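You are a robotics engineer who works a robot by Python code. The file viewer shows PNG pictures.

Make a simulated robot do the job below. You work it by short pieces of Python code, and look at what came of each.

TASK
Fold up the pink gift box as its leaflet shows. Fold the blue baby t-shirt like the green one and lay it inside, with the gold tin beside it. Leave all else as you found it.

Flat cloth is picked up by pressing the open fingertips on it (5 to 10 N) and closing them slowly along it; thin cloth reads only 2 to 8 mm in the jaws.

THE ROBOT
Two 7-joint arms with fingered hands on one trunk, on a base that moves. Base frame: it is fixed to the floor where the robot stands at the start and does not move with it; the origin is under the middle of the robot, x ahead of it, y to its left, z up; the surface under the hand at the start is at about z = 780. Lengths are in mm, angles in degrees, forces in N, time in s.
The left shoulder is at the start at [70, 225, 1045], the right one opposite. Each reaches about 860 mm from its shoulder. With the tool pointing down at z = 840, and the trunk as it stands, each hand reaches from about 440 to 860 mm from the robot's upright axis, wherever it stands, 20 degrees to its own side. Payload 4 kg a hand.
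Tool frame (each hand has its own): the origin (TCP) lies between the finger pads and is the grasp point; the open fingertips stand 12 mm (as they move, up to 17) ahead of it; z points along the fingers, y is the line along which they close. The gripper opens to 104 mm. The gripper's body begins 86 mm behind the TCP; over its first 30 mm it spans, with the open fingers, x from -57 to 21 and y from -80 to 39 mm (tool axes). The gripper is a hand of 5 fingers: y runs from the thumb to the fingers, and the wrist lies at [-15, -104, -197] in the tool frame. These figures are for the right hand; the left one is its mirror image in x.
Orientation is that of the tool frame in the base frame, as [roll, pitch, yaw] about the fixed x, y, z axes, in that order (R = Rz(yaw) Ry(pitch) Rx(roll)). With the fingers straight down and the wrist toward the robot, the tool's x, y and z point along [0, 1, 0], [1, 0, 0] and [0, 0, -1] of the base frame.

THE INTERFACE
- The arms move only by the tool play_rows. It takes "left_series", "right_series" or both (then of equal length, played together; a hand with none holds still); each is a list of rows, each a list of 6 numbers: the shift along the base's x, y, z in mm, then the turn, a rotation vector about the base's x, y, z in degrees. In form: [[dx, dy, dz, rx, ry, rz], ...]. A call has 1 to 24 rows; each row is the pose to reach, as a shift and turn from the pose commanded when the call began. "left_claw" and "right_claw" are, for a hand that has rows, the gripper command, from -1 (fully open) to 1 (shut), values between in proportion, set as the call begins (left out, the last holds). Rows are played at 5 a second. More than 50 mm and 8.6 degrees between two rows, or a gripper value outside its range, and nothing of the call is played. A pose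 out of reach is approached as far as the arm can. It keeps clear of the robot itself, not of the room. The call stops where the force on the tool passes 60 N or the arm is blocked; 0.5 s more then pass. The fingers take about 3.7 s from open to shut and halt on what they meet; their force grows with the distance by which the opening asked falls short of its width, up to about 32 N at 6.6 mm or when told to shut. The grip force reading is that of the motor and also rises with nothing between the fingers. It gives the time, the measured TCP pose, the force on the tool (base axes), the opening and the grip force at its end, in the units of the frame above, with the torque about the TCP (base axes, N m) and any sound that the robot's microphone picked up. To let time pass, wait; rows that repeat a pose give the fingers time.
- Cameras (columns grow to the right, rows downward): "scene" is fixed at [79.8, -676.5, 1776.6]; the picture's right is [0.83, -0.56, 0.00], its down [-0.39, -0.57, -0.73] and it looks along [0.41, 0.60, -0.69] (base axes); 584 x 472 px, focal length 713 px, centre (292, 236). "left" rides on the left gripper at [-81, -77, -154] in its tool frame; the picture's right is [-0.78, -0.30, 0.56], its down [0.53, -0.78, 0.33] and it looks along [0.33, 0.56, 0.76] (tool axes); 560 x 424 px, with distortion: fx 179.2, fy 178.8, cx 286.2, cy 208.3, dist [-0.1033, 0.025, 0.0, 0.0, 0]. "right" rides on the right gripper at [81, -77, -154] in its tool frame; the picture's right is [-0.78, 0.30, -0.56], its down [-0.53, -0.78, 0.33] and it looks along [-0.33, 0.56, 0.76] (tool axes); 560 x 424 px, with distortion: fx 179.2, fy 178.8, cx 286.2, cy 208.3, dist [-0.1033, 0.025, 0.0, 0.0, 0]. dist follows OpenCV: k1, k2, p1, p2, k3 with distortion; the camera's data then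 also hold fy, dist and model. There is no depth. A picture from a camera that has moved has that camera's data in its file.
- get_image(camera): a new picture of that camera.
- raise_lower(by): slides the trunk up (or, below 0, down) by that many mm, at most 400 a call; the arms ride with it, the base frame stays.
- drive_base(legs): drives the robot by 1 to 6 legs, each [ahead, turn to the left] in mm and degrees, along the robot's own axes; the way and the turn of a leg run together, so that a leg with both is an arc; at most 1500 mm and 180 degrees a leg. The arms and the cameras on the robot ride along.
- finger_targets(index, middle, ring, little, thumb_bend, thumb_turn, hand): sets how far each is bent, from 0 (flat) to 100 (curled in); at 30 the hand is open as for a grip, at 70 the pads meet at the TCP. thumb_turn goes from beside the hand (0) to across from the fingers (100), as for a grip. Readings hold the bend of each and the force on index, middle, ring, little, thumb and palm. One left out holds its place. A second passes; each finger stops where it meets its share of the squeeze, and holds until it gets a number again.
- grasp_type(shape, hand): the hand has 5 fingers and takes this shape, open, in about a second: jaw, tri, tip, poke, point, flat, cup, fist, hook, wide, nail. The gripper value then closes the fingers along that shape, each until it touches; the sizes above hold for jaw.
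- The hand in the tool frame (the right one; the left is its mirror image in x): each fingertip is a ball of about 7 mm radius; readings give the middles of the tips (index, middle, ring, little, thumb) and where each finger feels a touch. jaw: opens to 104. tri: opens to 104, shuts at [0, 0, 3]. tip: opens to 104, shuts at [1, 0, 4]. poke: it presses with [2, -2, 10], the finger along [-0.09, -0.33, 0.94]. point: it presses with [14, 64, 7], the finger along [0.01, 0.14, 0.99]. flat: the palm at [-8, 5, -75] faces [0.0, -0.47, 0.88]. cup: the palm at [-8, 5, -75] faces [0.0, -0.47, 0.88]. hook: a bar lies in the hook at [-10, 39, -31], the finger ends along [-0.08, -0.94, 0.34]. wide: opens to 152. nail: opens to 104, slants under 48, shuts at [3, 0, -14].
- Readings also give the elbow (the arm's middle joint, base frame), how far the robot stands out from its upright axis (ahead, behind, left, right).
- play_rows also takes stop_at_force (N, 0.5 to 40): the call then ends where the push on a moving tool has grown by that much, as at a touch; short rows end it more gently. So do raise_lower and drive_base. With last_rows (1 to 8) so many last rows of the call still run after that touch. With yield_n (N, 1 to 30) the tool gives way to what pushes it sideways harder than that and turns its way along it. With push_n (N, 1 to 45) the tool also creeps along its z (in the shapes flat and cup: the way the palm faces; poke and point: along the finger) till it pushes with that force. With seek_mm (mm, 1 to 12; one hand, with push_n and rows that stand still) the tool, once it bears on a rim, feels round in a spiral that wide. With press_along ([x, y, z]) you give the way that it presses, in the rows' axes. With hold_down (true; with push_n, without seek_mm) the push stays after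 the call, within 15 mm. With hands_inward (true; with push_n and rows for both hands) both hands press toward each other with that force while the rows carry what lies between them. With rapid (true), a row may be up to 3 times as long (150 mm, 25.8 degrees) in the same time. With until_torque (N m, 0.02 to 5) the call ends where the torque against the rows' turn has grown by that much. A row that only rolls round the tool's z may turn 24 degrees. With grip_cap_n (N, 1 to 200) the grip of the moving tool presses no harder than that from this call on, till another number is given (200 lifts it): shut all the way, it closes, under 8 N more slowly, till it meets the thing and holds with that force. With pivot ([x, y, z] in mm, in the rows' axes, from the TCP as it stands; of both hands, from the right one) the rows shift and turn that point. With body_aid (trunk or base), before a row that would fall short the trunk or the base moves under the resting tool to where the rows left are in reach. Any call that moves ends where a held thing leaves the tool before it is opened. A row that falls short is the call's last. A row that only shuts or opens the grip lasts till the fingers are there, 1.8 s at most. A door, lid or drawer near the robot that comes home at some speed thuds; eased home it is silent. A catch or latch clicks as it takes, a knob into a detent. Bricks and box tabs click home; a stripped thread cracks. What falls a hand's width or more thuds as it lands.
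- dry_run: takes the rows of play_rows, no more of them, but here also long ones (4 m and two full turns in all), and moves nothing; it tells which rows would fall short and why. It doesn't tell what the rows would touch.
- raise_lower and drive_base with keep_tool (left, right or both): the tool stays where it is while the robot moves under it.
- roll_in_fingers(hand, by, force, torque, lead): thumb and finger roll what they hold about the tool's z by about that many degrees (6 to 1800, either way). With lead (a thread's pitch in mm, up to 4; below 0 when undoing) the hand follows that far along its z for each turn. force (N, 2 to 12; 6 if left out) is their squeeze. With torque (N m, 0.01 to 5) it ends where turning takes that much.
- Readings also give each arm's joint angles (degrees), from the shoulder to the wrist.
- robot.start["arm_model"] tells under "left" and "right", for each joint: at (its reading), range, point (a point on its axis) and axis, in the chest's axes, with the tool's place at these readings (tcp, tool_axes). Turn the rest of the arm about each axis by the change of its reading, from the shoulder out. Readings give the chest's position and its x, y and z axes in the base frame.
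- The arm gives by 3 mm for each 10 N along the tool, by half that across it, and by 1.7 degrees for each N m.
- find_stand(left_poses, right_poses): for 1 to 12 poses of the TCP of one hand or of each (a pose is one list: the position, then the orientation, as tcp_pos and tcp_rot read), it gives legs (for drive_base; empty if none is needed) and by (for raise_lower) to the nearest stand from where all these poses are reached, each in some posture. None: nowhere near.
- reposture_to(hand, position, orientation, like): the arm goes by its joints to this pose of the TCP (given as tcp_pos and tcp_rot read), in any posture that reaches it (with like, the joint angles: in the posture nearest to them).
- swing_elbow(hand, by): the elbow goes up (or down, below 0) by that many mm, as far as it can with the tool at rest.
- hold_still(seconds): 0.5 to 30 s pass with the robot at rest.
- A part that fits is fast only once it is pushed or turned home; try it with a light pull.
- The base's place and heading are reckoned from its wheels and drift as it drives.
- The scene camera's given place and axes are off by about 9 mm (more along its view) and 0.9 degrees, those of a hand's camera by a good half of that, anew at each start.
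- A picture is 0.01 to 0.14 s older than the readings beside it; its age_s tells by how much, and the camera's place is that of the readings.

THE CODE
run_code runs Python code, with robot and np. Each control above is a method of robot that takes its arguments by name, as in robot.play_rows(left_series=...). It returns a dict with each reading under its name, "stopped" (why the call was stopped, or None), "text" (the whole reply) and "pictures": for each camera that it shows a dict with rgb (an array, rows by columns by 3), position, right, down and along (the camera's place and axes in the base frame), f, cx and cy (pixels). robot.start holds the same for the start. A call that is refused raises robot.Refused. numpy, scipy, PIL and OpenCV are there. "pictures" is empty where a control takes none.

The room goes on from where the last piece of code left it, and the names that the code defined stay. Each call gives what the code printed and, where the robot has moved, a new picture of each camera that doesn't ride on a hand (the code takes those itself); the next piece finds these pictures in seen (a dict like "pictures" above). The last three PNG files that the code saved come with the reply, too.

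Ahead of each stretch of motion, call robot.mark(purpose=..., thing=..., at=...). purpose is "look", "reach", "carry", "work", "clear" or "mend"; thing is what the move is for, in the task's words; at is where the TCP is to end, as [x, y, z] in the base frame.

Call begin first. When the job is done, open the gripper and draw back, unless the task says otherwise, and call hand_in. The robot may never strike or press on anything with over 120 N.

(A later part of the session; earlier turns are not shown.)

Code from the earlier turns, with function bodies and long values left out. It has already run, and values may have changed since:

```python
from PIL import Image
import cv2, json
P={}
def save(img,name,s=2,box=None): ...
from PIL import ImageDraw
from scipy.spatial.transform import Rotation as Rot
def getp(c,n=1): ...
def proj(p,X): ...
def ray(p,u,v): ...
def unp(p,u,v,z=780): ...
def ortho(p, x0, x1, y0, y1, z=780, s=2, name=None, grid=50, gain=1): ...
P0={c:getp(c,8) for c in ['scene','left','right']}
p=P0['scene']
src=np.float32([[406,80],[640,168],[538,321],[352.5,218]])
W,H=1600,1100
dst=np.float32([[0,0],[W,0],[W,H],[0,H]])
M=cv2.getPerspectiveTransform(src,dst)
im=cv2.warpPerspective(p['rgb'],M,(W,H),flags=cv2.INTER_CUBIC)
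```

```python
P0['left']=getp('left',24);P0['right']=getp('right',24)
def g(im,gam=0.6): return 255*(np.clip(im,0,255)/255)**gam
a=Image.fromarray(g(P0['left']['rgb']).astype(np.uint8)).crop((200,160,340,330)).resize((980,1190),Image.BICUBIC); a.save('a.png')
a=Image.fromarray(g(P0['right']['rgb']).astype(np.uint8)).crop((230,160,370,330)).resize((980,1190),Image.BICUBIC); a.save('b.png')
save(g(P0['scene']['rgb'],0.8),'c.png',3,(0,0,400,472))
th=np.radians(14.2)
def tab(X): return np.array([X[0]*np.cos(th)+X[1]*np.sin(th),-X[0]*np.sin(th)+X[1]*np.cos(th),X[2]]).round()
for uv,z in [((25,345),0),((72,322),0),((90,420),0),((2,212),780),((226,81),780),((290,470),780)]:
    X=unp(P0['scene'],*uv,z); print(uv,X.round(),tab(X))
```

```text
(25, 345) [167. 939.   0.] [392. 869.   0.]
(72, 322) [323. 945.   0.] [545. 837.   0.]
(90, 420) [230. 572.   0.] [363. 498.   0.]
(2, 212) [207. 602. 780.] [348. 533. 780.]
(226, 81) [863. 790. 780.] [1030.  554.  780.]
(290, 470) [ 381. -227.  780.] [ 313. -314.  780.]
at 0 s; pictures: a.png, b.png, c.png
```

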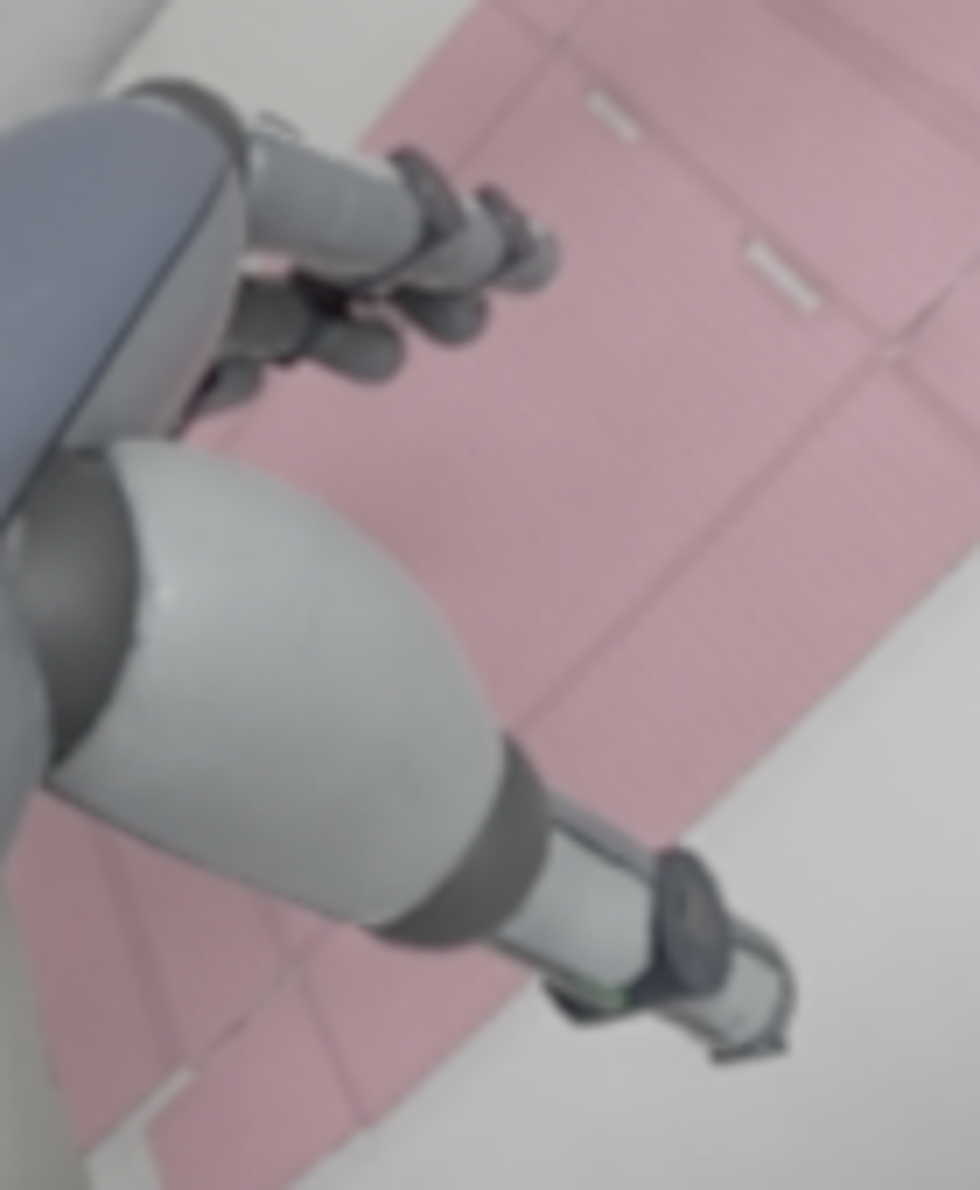

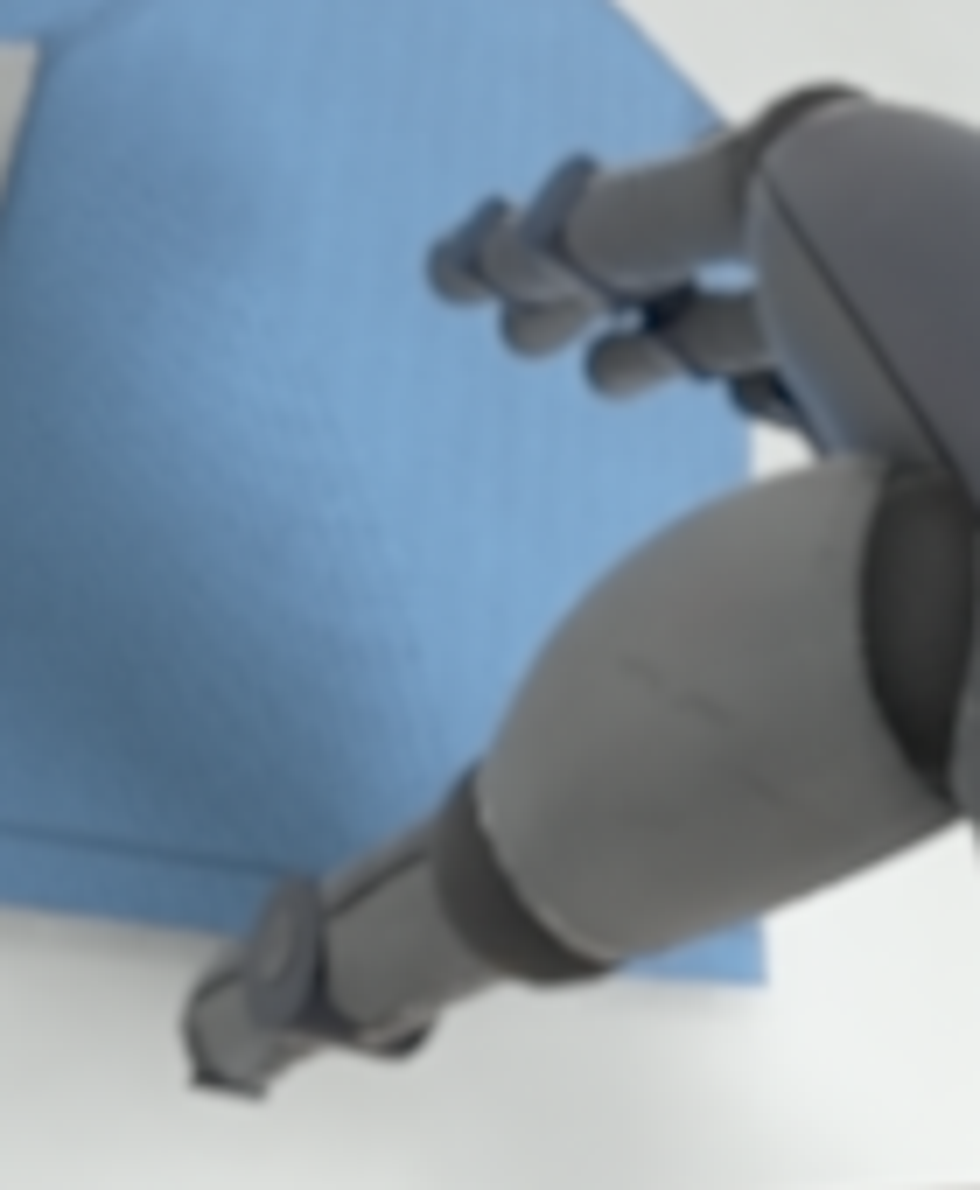

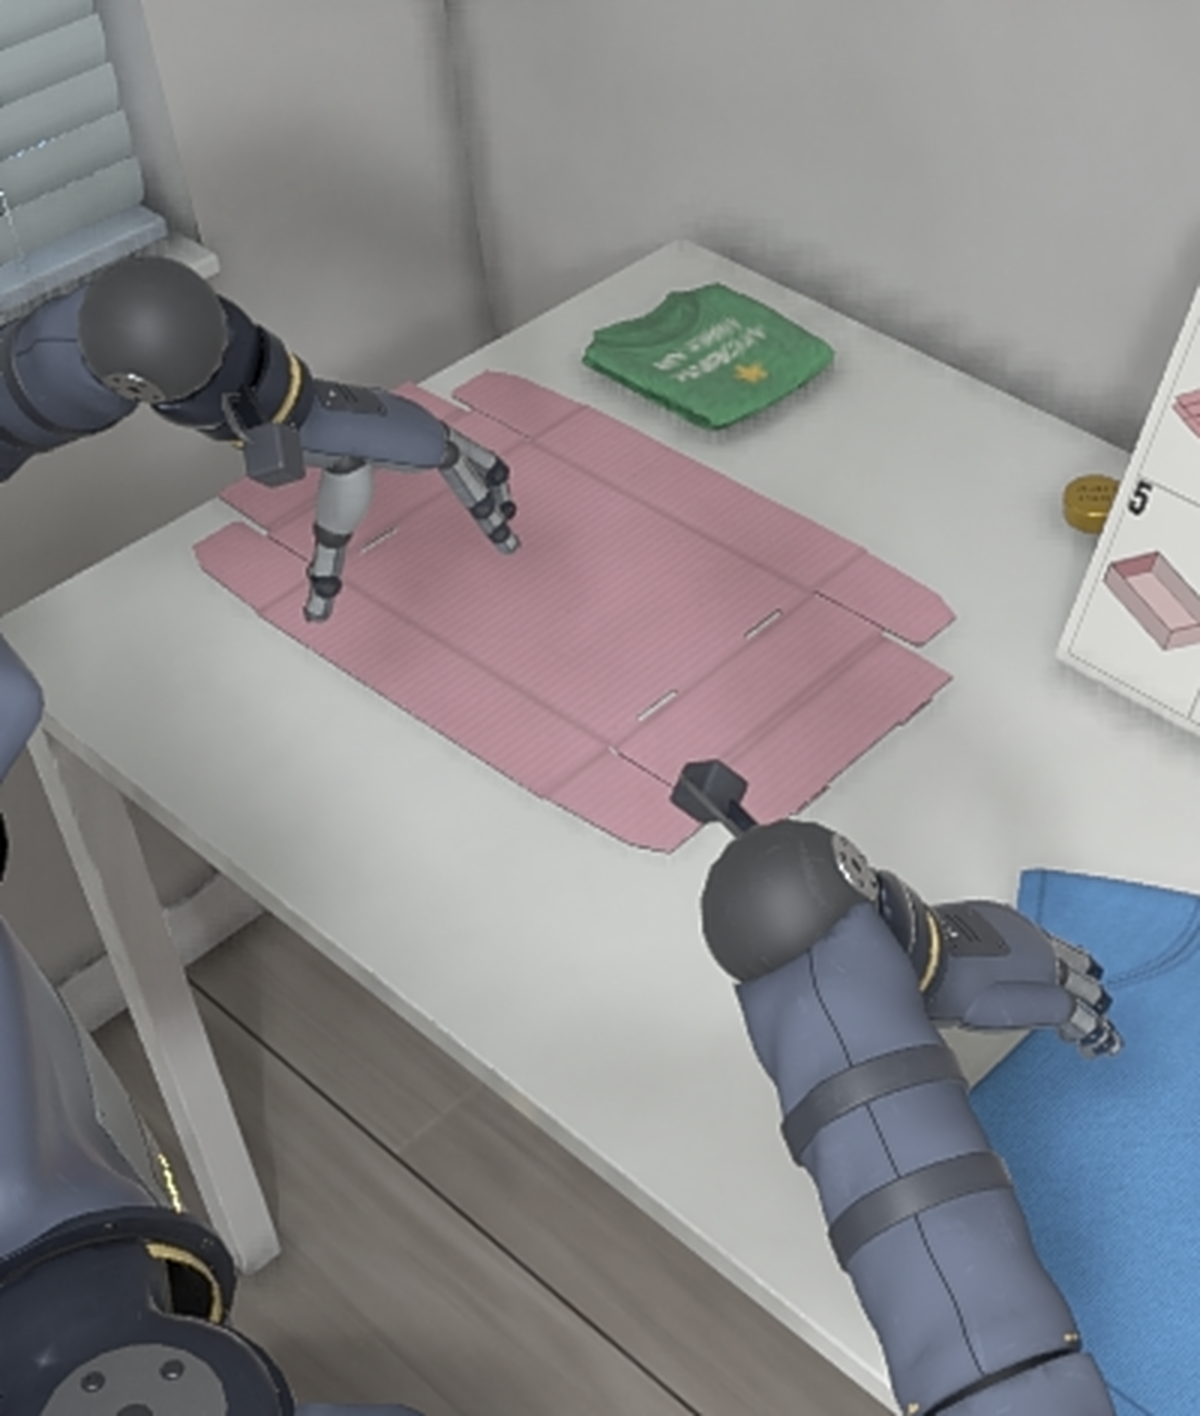

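```python
from scipy.optimize import least_squares
AM=robot.start['arm_model']
def fk(hand,q):
    m=AM[hand]; R=np.eye(3); t=np.zeros(3); pts=[]
    for i in range(7):
        p=np.array(m['point'][i]); a=np.array(m['axis'][i]); a=a/np.linalg.norm(a)
        pts.append(R@p+t)
        Ri=Rot.from_rotvec(a*np.radians(q[i]-m['at'][i])).as_matrix()
        t=R@(p-Ri@p)+t; R=R@Ri
    return R@np.array(m['tcp'])+t, R@np.array(m['tool_axes']).T, np.array(pts)
def Rz(a): return Rot.from_euler('z',a,degrees=True).as_matrix()
def Ry(a): return Rot.from_euler('y',a,degrees=True).as_matrix()
def Rx(a): return Rot.from_euler('x',a,degrees=True).as_matrix()
RD=np.array([[0,1,0],[1,0,0],[0,0,-1.]]).T
def ori(yaw,tilt=0,roll=0):
    # yaw: heading of tool y; tilt>0: fingers (tool z) swing forward (wrist drops back); roll about heading axis
    return Rz(yaw)@Rx(roll)@Ry(-tilt)@RD
def ik(hand,pos,R,stand,q0=None):
    x,y,h,zc=stand
    Rb=Rz(h); p=Rb.T@(np.array(pos)-np.array([x,y,zc])); Rr=Rb.T@R
    m=AM[hand]; lo=np.array(m['range'])[:,0]+3; hi=np.array(m['range'])[:,1]-3
    q0=np.clip(np.array(m['at'] if q0 is None else q0,float),lo+.1,hi-.1)
    def f(q):
        a,b,_=fk(hand,q)
        return np.r_[a-p,200*Rot.from_matrix(b@Rr.T).as_rotvec(),0.01*(q-q0)]
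    s=least_squares(f,q0,bounds=(lo,hi),max_nfev=60)
    a,b,pts=fk(hand,s.x)
    return np.linalg.norm(f(s.x)[:6]),s.x,(Rb@pts.T).T+np.array([x,y,zc])
BOX=dict(c=np.array([565.,436.,780.]),h=16.8)
def B(X,Y,Z=0): return BOX['c']+Rz(BOX['h'])@np.array([X,Y,Z])
keys=[('left',(0,90,12),-30,0),('right',(-150,-50,0),0,10),('right',(140,-50,5),0,0),('right',(140,-50,5),0,-15),('right',(60,-50,60),0,0),
 ('right',(-265,0,0),90,10),('right',(0,-265,0),90,10),('right',(0,-140,60),90,0),('right',(100,-210,40),30,0),('right',(-100,-210,40),0,0),
 ('left',(0,265,0),-90,10),('left',(0,140,60),-90,0),('left',(100,210,40),-30,0),('left',(-100,210,40),0,0),('right',(0,-20,12),45,0),('left',(0,0,12),-45,0)]
keys.pop(5)
for stand in [(110,110,30,1045),(80,130,25,1045),(90,190,20,1045),(90,190,20,1145),(60,160,25,1100)]:
    print(stand,tab([stand[0],stand[1],0]))
    for hnd,p,yaw,tl in keys:
        e,q,pts=ik(hnd,B(*p),ori(BOX['h']+yaw,tl),stand)
        print('  ',hnd,p,yaw,round(e,1),q.round(),tab(pts[3]))
d=ray(P0['scene'],42,345);o=P0['scene']['position']
for y in [-100,0,100]: print(o+d*(y-o[1])/d[1])
d=ray(P0['scene'],72,88)
for L in [760,780,800,820]:
    n=np.array([-np.sin(th),np.cos(th),0]); print(tab(o+d*(L-o@n)/(d@n)))
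```

```text
(110, 110, 30, 1045) [134.  80.   0.]
   left (0, 90, 12) -30 0.0 [ 51.  38. -44.  99.  61. -74.   1.] [298. 558. 886.]
   right (-150, -50, 0) 0 0.0 [  86.    2. -104.  120.   44. -112.  130.] [ 576.  -19. 1015.]
   right (140, -50, 5) 0 0.0 [ 77.  10. -80.  68.  40. -80.  72.] [581. -69. 975.]
   right (140, -50, 5) 0 0.0 [ 79.   5. -75.  51.  54. -82.  58.] [577. -36. 987.]
   right (60, -50, 60) 0 0.0 [ 80.  14. -78.  89.  43. -95.  82.] [587. -89. 992.]
   right (0, -265, 0) 90 0.0 [ 44.  57. -45. 102. 102. -65. -49.] [ 473. -339.  919.]
   right (0, -140, 60) 90 0.0 [ 65.  37. -56.  99.  86. -76. -23.] [ 555. -225.  937.]
   right (100, -210, 40) 30 0.0 [ 72.  45. -71. 100.  57. -68.  38.] [ 549. -267.  977.]
   right (-100, -210, 40) 0 0.0 [  70.   40.  -77.  139.   43. -111.   99.] [ 557. -239.  958.]
   left (0, 265, 0) -90 0.1 [  73.   24.  -29.   18.   78. -110. -110.] [391. 518. 975.]
   left (0, 140, 60) -90 0.0 [  65.   28.  -38.   65.   89. -104.  -72.] [366. 529. 933.]
   left (100, 210, 40) -30 0.0 [ 65.  29. -39.  60.  68. -75. -29.] [361. 534. 934.]
   left (-100, 210, 40) 0 0.0 [ 38.  62. -32. 120.  57. -76.  30.] [170. 622. 927.]
   right (0, -20, 12) 45 0.0 [ 73.  21. -79.  98.  49. -70.  46.] [ 581. -132.  957.]
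   left (0, 0, 12) -45 0.0 [ 54.  28. -49.  97.  63. -76.  -7.] [341. 519. 880.]
(80, 130, 25, 1045) [109. 106.   0.]
   left (0, 90, 12) -30 0.0 [ 50.  40. -44. 100.  59. -74.   5.] [307. 576. 888.]
   right (-150, -50, 0) 0 0.0 [  79.    6.  -99.  120.   34. -112.  117.] [540. -53. 977.]
   right (140, -50, 5) 0 0.0 [ 78.   5. -80.  59.  42. -74.  66.] [540. -49. 980.]
   right (140, -50, 5) 0 0.0 [ 81.  -4. -74.  36.  55. -77.  48.] [531.   1. 998.]
   right (60, -50, 60) 0 0.0 [ 81.  11. -78.  83.  43. -90.  76.] [547. -83. 996.]
   right (0, -265, 0) 90 0.0 [ 51.  50. -49.  91. 104. -70. -55.] [ 445. -307.  916.]
   right (0, -140, 60) 90 0.0 [ 66.  31. -55.  90.  87. -79. -32.] [ 515. -202.  935.]
   right (100, -210, 40) 30 0.0 [ 73.  39. -71.  91.  60. -66.  29.] [ 510. -244.  975.]
   right (-100, -210, 40) 0 0.0 [  71.   41.  -76.  134.   42. -104.   91.] [ 503. -253.  964.]
   left (0, 265, 0) -90 0.0 [  67.   31.  -27.   31.   83. -109. -102.] [373. 548. 947.]
   left (0, 140, 60) -90 0.0 [  65.   32.  -40.   67.   91. -101.  -69.] [366. 552. 936.]
   left (100, 210, 40) -30 0.0 [ 63.  33. -38.  62.  67. -75. -25.] [361. 555. 932.]
   left (-100, 210, 40) 0 0.0 [ 36.  65. -31. 122.  55. -76.  36.] [181. 648. 934.]
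   right (0, -20, 12) 45 0.0 [ 73.  18. -78.  93.  52. -67.  38.] [ 538. -127.  958.]
   left (0, 0, 12) -45 0.0 [ 54.  30. -48.  97.  62. -75.  -4.] [349. 534. 882.]
(90, 190, 20, 1045) [134. 162.   0.]
   left (0, 90, 12) -30 0.0 [ 46.  44. -44. 112.  54. -76.  17.] [346. 630. 885.]
   right (-150, -50, 0) 0 0.0 [  81.    7. -103.  129.   35. -112.  121.] [552. -44. 990.]
   right (140, -50, 5) 0 0.0 [ 77.   9. -80.  70.  41. -77.  66.] [549. -54. 973.]
   right (140, -50, 5) 0 0.0 [ 79.   2. -75.  52.  55. -80.  52.] [549. -15. 986.]
   right (60, -50, 60) 0 0.0 [ 80.  14. -78.  92.  44. -91.  76.] [551. -83. 990.]
   right (0, -265, 0) 90 0.0 [ 49.  50. -46.  92. 105. -75. -59.] [ 427. -279.  909.]
   right (0, -140, 60) 90 0.0 [ 64.  33. -54.  94.  90. -81. -34.] [ 504. -192.  930.]
   right (100, -210, 40) 30 0.0 [ 72.  41. -70.  95.  62. -65.  25.] [ 495. -232.  972.]
   right (-100, -210, 40) 0 0.0 [  70.   46.  -76.  140.   43. -100.   87.] [ 476. -256.  966.]
   left (0, 265, 0) -90 0.0 [  48.   44.  -24.   65.   97. -103.  -83.] [352. 633. 895.]
   left (0, 140, 60) -90 0.0 [  54.   37.  -32.   86.   90. -100.  -56.] [390. 605. 902.]
   left (100, 210, 40) -30 0.0 [ 55.  42. -37.  83.  66. -75. -10.] [374. 627. 914.]
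   left (-100, 210, 40) 0 0.0 [ 30.  72. -30. 135.  52. -77.  50.] [219. 710. 958.]
   right (0, -20, 12) 45 0.0 [ 72.  21. -79. 101.  53. -67.  38.] [ 536. -126.  954.]
   left (0, 0, 12) -45 0.0 [ 51.  33. -50. 107.  57. -76.   9.] [394. 581. 877.]
(90, 190, 20, 1145) [134. 162.   0.]
   left (0, 90, 12) -30 0.0 [ 37.  43. -49. 106.  47. -63.  15.] [320. 623. 953.]
   right (-150, -50, 0) 0 0.0 [  55.   12. -101.  120.    7. -109.  105.] [497. -78. 957.]
   right (140, -50, 5) 0 0.0 [ 68.   7. -84.  63.  35. -67.  69.] [ 534.  -42. 1026.]
   right (140, -50, 5) 0 0.0 [ 71.  -1. -78.  44.  51. -70.  51.] [ 535.    0. 1040.]
   right (60, -50, 60) 0 0.0 [ 70.  14. -83.  89.  35. -83.  79.] [ 537.  -84. 1037.]
   right (0, -265, 0) 90 0.0 [ 43.  48. -52.  84. 105. -66. -71.] [ 419. -269.  983.]
   right (0, -140, 60) 90 0.0 [ 56.  33. -59.  91.  86. -71. -41.] [ 484. -196.  995.]
   right (100, -210, 40) 30 0.0 [ 65.  40. -76.  90.  56. -53.  27.] [ 486. -229. 1039.]
   right (-100, -210, 40) 0 0.0 [ 58.  47. -85. 134.  24. -91.  88.] [ 452. -260. 1018.]
   left (0, 265, 0) -90 0.0 [ 43.  40. -28.  55.  94. -95. -95.] [349. 617. 970.]
   left (0, 140, 60) -90 0.0 [ 48.  40. -41.  82.  90. -87. -65.] [365. 614. 982.]
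   left (100, 210, 40) -30 0.0 [ 47.  41. -39.  78.  64. -63. -15.] [357. 618. 979.]
   left (-100, 210, 40) 0 0.0 [ 18.  69. -37. 130.  35. -65.  53.] [ 204.  701. 1029.]
   right (0, -20, 12) 45 0.0 [ 65.  21. -86.  95.  44. -57.  39.] [ 521. -124. 1012.]
   left (0, 0, 12) -45 0.0 [ 43.  33. -54. 101.  50. -64.   4.] [365. 577. 942.]
(60, 160, 25, 1100) [ 97. 140.   0.]
   left (0, 90, 12) -30 0.0 [ 48.  35. -49.  96.  53. -68.   6.] [303. 588. 922.]
   right (-150, -50, 0) 0 0.0 [  62.   14.  -95.  121.   15. -111.  105.] [499. -76. 944.]
   right (140, -50, 5) 0 0.0 [ 73.   9. -81.  59.  39. -68.  65.] [ 524.  -39. 1007.]
   right (140, -50, 5) 0 0.0 [ 76.  -0. -75.  36.  54. -72.  46.] [ 520.   14. 1024.]
   right (60, -50, 60) 0 0.0 [ 75.  16. -80.  85.  39. -85.  76.] [ 529.  -81. 1020.]
   right (0, -265, 0) 90 0.0 [ 48.  51. -52.  84. 107. -67. -67.] [ 423. -279.  963.]
   right (0, -140, 60) 90 0.0 [ 61.  35. -57.  88.  89. -74. -39.] [ 487. -194.  976.]
   right (100, -210, 40) 30 0.0 [ 68.  42. -72.  88.  60. -58.  25.] [ 484. -227. 1011.]
   right (-100, -210, 40) 0 0.0 [ 63.  49. -80. 133.  34. -94.  88.] [ 458. -260. 1000.]
   left (0, 265, 0) -90 0.0 [  63.   26.  -28.   29.   82. -103. -104.] [368. 562. 979.]
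   left (0, 140, 60) -90 0.0 [ 60.  27. -40.  65.  86. -96. -71.] [359. 562. 963.]
   left (100, 210, 40) -30 0.0 [ 60.  29. -41.  61.  65. -68. -24.] [353. 570. 964.]
   left (-100, 210, 40) 0 0.0 [ 34.  58. -38. 121.  44. -74.  40.] [185. 666. 956.]
   right (0, -20, 12) 45 0.0 [ 69.  23. -81.  92.  50. -60.  36.] [ 515. -123.  989.]
   left (0, 0, 12) -45 0.0 [ 51.  25. -53.  91.  57. -69.  -4.] [343. 543. 918.]
[ 127.37975616 -100.         1130.61441719]
[ 135.63296625    0.         1018.56141063]
[143.88617634 100.         906.50840407]
[700. 760. 826.]
[711. 780. 813.]
[722. 800. 800.]
[733. 820. 787.]
at 0 s; pictures: none, as the robot has not moved
```

```python
def show(r,keys=('tcp_pos','tcp_rot','ft_force','opening','bend','finger forces','fingertips','joint angles','elbow'),hands=('left','right')):
    print('t',r.get('time_s'),'stopped:',r.get('stopped'))
    for h in hands:
        print(' ',h,'; '.join(f"{k}={r.get(h+'_'+k)}" for k in keys))
    ex=[l for l in r['text'].split('\n') if not l.startswith(('left_','right_','time_s','chest','stands','trunk'))]
    print('  '+' | '.join(ex))
S=robot.start
robot.mark(purpose='reach',thing='pink gift box',at=[616,206,1000])
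S=robot.raise_lower(by=90)
S=robot.drive_base(legs=[[0,58],[160,-30]])
print(S['text'])
P1={c:getp(c,8) for c in ['scene','left','right']}
ortho(P1['left'],300,1000,50,850,s=1.6,name='a.png')
ortho(P1['right'],300,1000,50,850,s=1.6,name='b.png')
```

```text
time_s: 6.7
left_tcp_pos: [325.3, 550.7, 1059.2]
left_tcp_rot: [180.0, 0.0, 118.2]
left_ft_force: [-0.6, 0.0, 0.5]
left_wrist_torque: [0.09, -0.08, -0.14]
left_opening: 103.8
left_finger_force: 0.1
left_shape: jaw
left_bend: [30.0, 30.0, 30.0, 30.0, 30.0, 97.0]
left_finger forces: [0.1, 0.0, 0.0, 0.1, 0.0, 0.0]
left_fingertips: [[-6.2, 57.5, 3.0], [10.8, 58.8, 3.4], [27.3, 59.6, -0.2], [43.0, 57.0, -19.0], [0.0, -59.3, 1.6]]
left_joint angles: [54.7, 70.0, -19.0, 137.3, 76.7, -103.6, 52.0]
left_elbow: [14.0, 657.0, 1081.0]
right_tcp_pos: [608.5, 204.4, 999.4]
right_tcp_rot: [180.0, 0.0, 118.2]
right_ft_force: [-0.2, -0.7, -0.6]
right_wrist_torque: [0.15, -0.16, 0.05]
right_opening: 103.8
right_finger_force: 0.0
right_shape: jaw
right_bend: [30.0, 30.0, 30.0, 30.0, 30.0, 97.0]
right_finger forces: [0.0, 0.1, 0.0, 0.0, 0.1, 0.1]
right_fingertips: [[5.9, 58.0, 3.0], [-11.0, 59.3, 4.4], [-28.6, 59.4, 0.0], [-42.6, 56.5, -19.9], [0.0, -59.3, 2.0]]
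right_joint angles: [81.2, 46.1, -67.0, 126.3, 58.3, -97.5, 71.7]
right_elbow: [596.0, -146.0, 1104.0]
trunk travel left (down, up): [-629.0, 311.0]
robot x, y, heading: [111.3, 104.8, 28.5]
stands out: [560.0, 270.0, 610.0, 520.0]
chest position: [109.4, 103.7, 1133.7]
chest axes: [[0.8809, 0.4734, 0.0004], [-0.4734, 0.8809, -0.0004], [-0.0005, 0.0001, 1.0]]
at 7 s; pictures: scene, a.png, b.png
```

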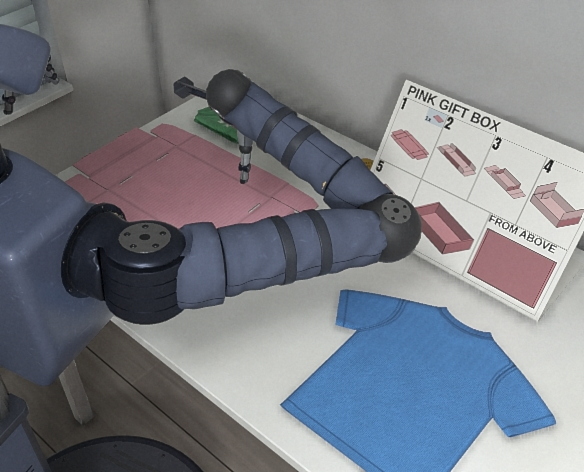

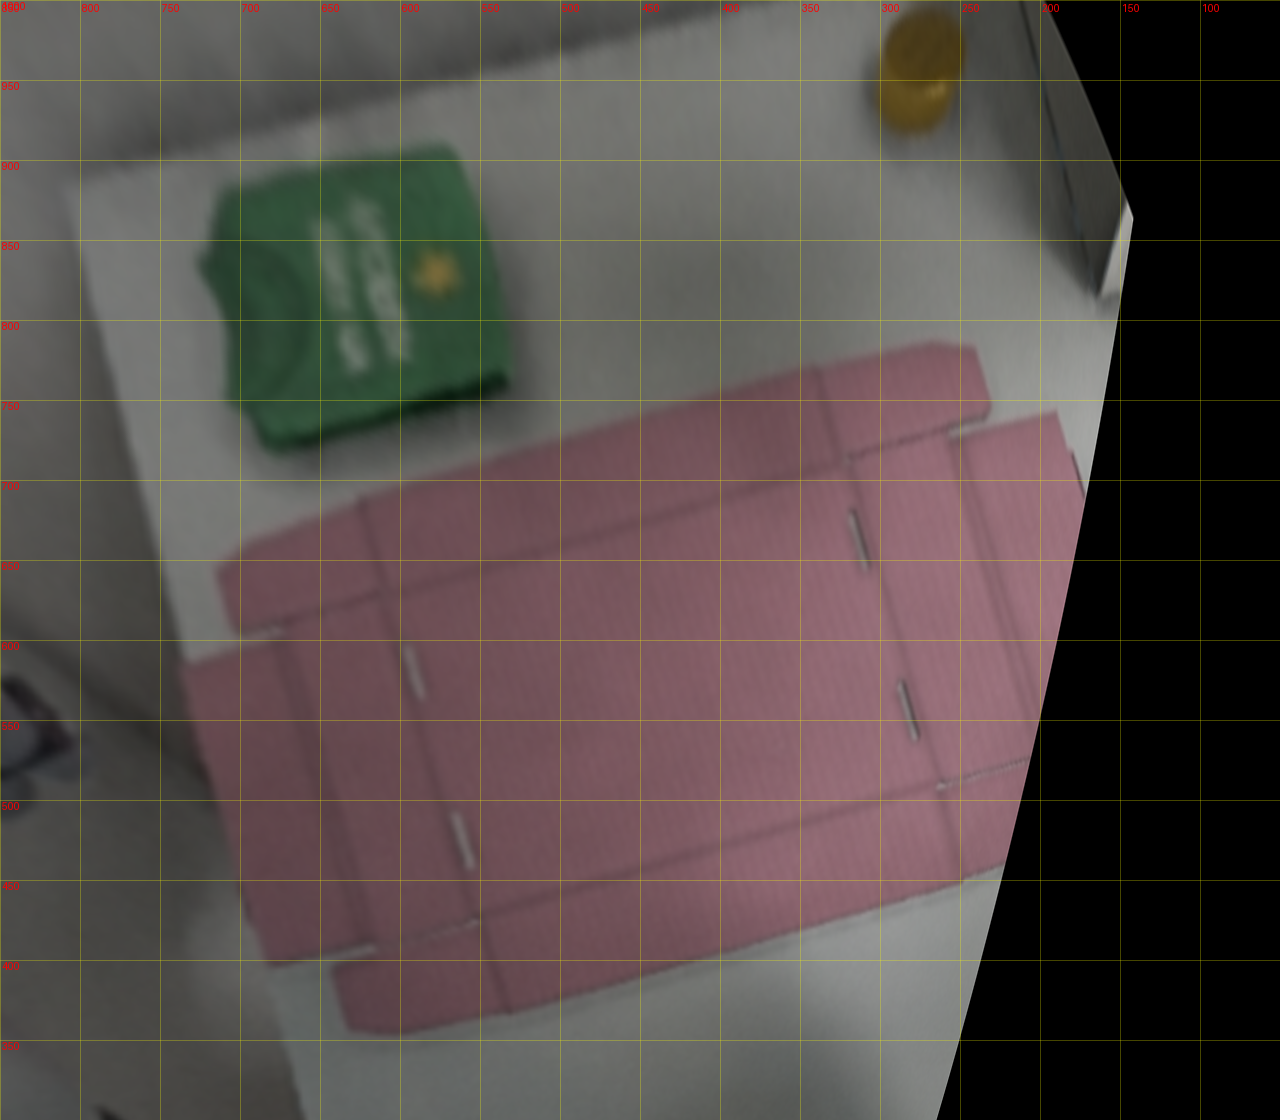

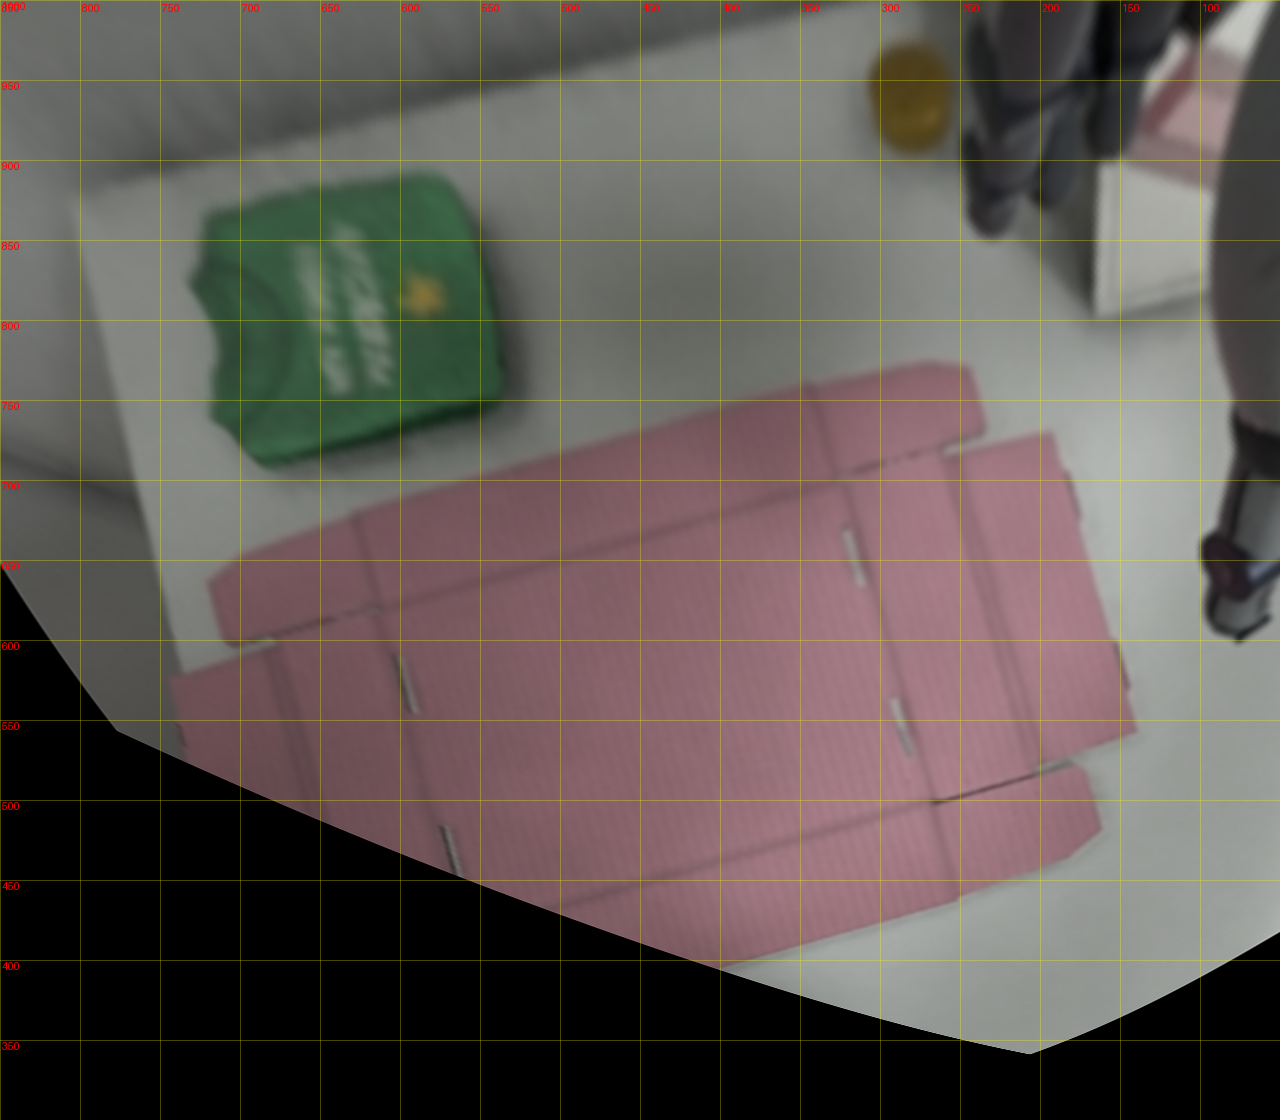

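```python
from scipy.spatial.transform import Slerp
from scipy.interpolate import PchipInterpolator
def pose(h,r=None):
    r=r or S
    return np.array(r[h+'_tcp_pos'],float),Rot.from_euler('xyz',r[h+'_tcp_rot'],degrees=True).as_matrix()
def tips(h,r=None):
    r=r or S
    p,R=pose(h,r); return p+np.array(r[h+'_fingertips'])@R.T
def dense(h,wps,smooth=True,start=None):
    p0,R0=start or pose(h)
    Ps=[p0]+[np.array(w[0],float) for w in wps]; Rs=[R0]
    for w in wps: Rs.append(Rs[-1] if (len(w)<2 or w[1] is None) else w[1])
    Ps=np.array(Ps); Rr=Rot.from_matrix(np.array(Rs))
    seg=[max(np.linalg.norm(Ps[i+1]-Ps[i]),np.degrees((Rr[i+1]*Rr[i].inv()).magnitude())*45/8,1e-3) for i in range(len(wps))]
    s=np.r_[0,np.cumsum(seg)]
    fp=PchipInterpolator(s,Ps) if (smooth and len(wps)>1) else (lambda t: np.stack([np.interp(t,s,Ps[:,k]) for k in range(3)],-1))
    return s[-1],fp,Slerp(s,Rr),p0,R0
def mkrows(h,wps,n,smooth=True,ease=True,start=None):
    L,fp,fr,p0,R0=dense(h,wps,smooth,start)
    t=np.arange(1,n+1)/n
    if ease: t=0.65*t+0.35*(0.5-0.5*np.cos(np.pi*t))
    t=np.clip(t*L,0,L)
    return np.c_[fp(t)-p0,np.degrees((fr(t)*Rot.from_matrix(R0).inv()).as_rotvec())]
def okrows(rows):
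    r=np.vstack([np.zeros(6),rows]); Rr=Rot.from_rotvec(np.radians(r[:,3:]))
    return np.linalg.norm(np.diff(r[:,:3],axis=0),axis=1).max()<49.5 and np.degrees((Rr[1:]*Rr[:-1].inv()).magnitude()).max()<8.5
def plan(left=None,right=None,step=36,smooth=True,n=None,ease=True):
    W={h:w for h,w in (('left',left),('right',right)) if w is not None}
    n=n or max(1,int(np.ceil(max(dense(h,w)[0] for h,w in W.items())/step)))
    while True:
        rows={h:mkrows(h,w,n,smooth,ease) for h,w in W.items()}
        if all(okrows(r) for r in rows.values()): return rows
        n+=1
def dry(left=None,right=None,**k):
    rows=plan(left,right,**k)
    n=len(next(iter(rows.values())))
    idx=np.arange(n) if n<=24 else np.round(np.linspace(0,n-1,24)).astype(int)
    r=robot.dry_run(**{h+'_series':v[idx].round(2).tolist() for h,v in rows.items()})
    print('dry',n,r['text'][:700]); return r
def go(left=None,right=None,step=36,smooth=True,n=None,ease=True,hold=0,**kw):
    global S
    rows=plan(left,right,step,smooth,n,ease)
    if hold: rows={h:np.vstack([v]+[v[-1]]*hold) for h,v in rows.items()}
    N=len(next(iter(rows.values()))); k=int(np.ceil(N/24)); prev={h:np.zeros(6) for h in rows}
    for ch in np.array_split(np.arange(N),k):
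        a={}
        for h,v in rows.items():
            q=v[ch]; Rr=Rot.from_rotvec(np.radians(q[:,3:]))*Rot.from_rotvec(np.radians(prev[h][3:])).inv()
            a[h+'_series']=np.c_[q[:,:3]-prev[h][:3],np.degrees(Rr.as_rotvec())].round(2).tolist(); prev[h]=q[-1]
        S=robot.play_rows(**a,**kw)
        if S['stopped']: break
    return S
def Bi(P): return (np.asarray(P)-BOX['c'])@Rz(BOX['h'])
def bo(yaw,tilt=0,roll=0): return ori(BOX['h']+yaw,tilt,roll)
def claw(op,full=104): return float(np.clip(1-2*op/full,-1,1))
BOX=dict(c=np.array([565.,437.,780.]),h=16.5)
Lw=[(B(-10,65,45),bo(-55))]
Rw=[(B(-155,-70,45),bo(10,10))]
dry(Lw,Rw)
```

```text
dry 11 every row is in reach
left fingertips at the last pose, as now bent (base frame): [[579.0, 456.0, 822.0], [591.0, 468.0, 821.0], [601.0, 480.0, 825.0], [609.0, 495.0, 844.0], [491.0, 533.0, 823.0]]
right fingertips at the last pose, as now bent (base frame): [[486.0, 357.0, 832.0], [494.0, 342.0, 831.0], [501.0, 327.0, 835.0], [503.0, 311.0, 853.0], [385.0, 300.0, 813.0]]
at 7 s; pictures: scene
```

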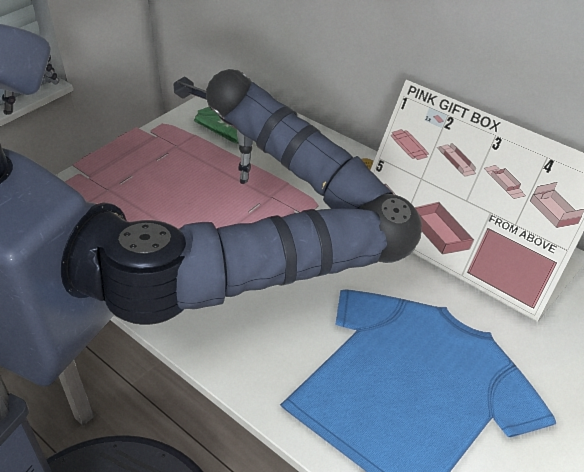

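```python
robot.mark(purpose='reach',thing='pink gift box, near long wall',at=Rw[0][0].round().tolist())
S=robot.grasp_type(shape='nail',hand='right')
print(S['right_fingertips'],S['right_bend'])
go(Lw,Rw,right_claw=claw(34))
show(S)
P2={c:getp(c,10) for c in ['scene','left','right']}
S2=S
save(g(P2['left']['rgb'],.8),'a.png',2.4);save(g(P2['right']['rgb'],.8),'b.png',2.4)
```

```text
[[0.1, 58.2, 1.9], [-9.9, -2.9, -41.8], [-24.6, -7.1, -53.1], [-36.1, -9.1, -54.6], [0.0, -59.3, 2.0]] [31.0, 90.0, 93.0, 92.0, 33.0, 97.0]
t 10.4 stopped: None
  left tcp_pos=[537.0, 496.6, 824.8]; tcp_rot=[-179.9, 0.1, 51.7]; ft_force=[0.3, 1.4, 0.6]; opening=103.8; bend=[30.0, 30.0, 30.0, 30.0, 30.0, 97.0]; finger forces=[0.1, 0.1, 0.0, 0.0, 0.0, 0.1]; fingertips=[[-6.2, 57.5, 3.0], [10.8, 58.8, 3.4], [27.3, 59.6, -0.2], [43.0, 57.0, -19.0], [0.0, -59.3, 1.6]]; joint angles=[46.7, 36.3, -43.9, 90.8, 74.3, -72.6, -31.2]; elbow=[162.0, 596.0, 956.0]
  right tcp_pos=[436.5, 326.2, 825.1]; tcp_rot=[169.8, 0.3, 116.6]; ft_force=[-0.3, -2.9, -0.7]; opening=33.8; bend=[68.0, 93.0, 95.0, 96.0, 49.0, 100.0]; finger forces=[0.0, 0.2, 0.0, 0.1, 0.0, 0.0]; fingertips=[[1.7, 24.5, -13.4], [-9.0, -4.8, -46.9], [-25.2, -6.7, -55.0], [-36.2, -8.8, -62.2], [2.1, -24.2, -14.9]]; joint angles=[63.7, 9.4, -97.3, 122.7, 16.6, -111.7, 104.3]; elbow=[553.0, 47.0, 986.0]
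  left joints allow a turn about the tool's z of: [140.0, -110.0] | right joints allow a turn about the tool's z of: [50.0, -100.0] | robot x, y, heading: [111.3, 104.8, 28.5]
at 10 s; pictures: scene, a.png, b.png
```

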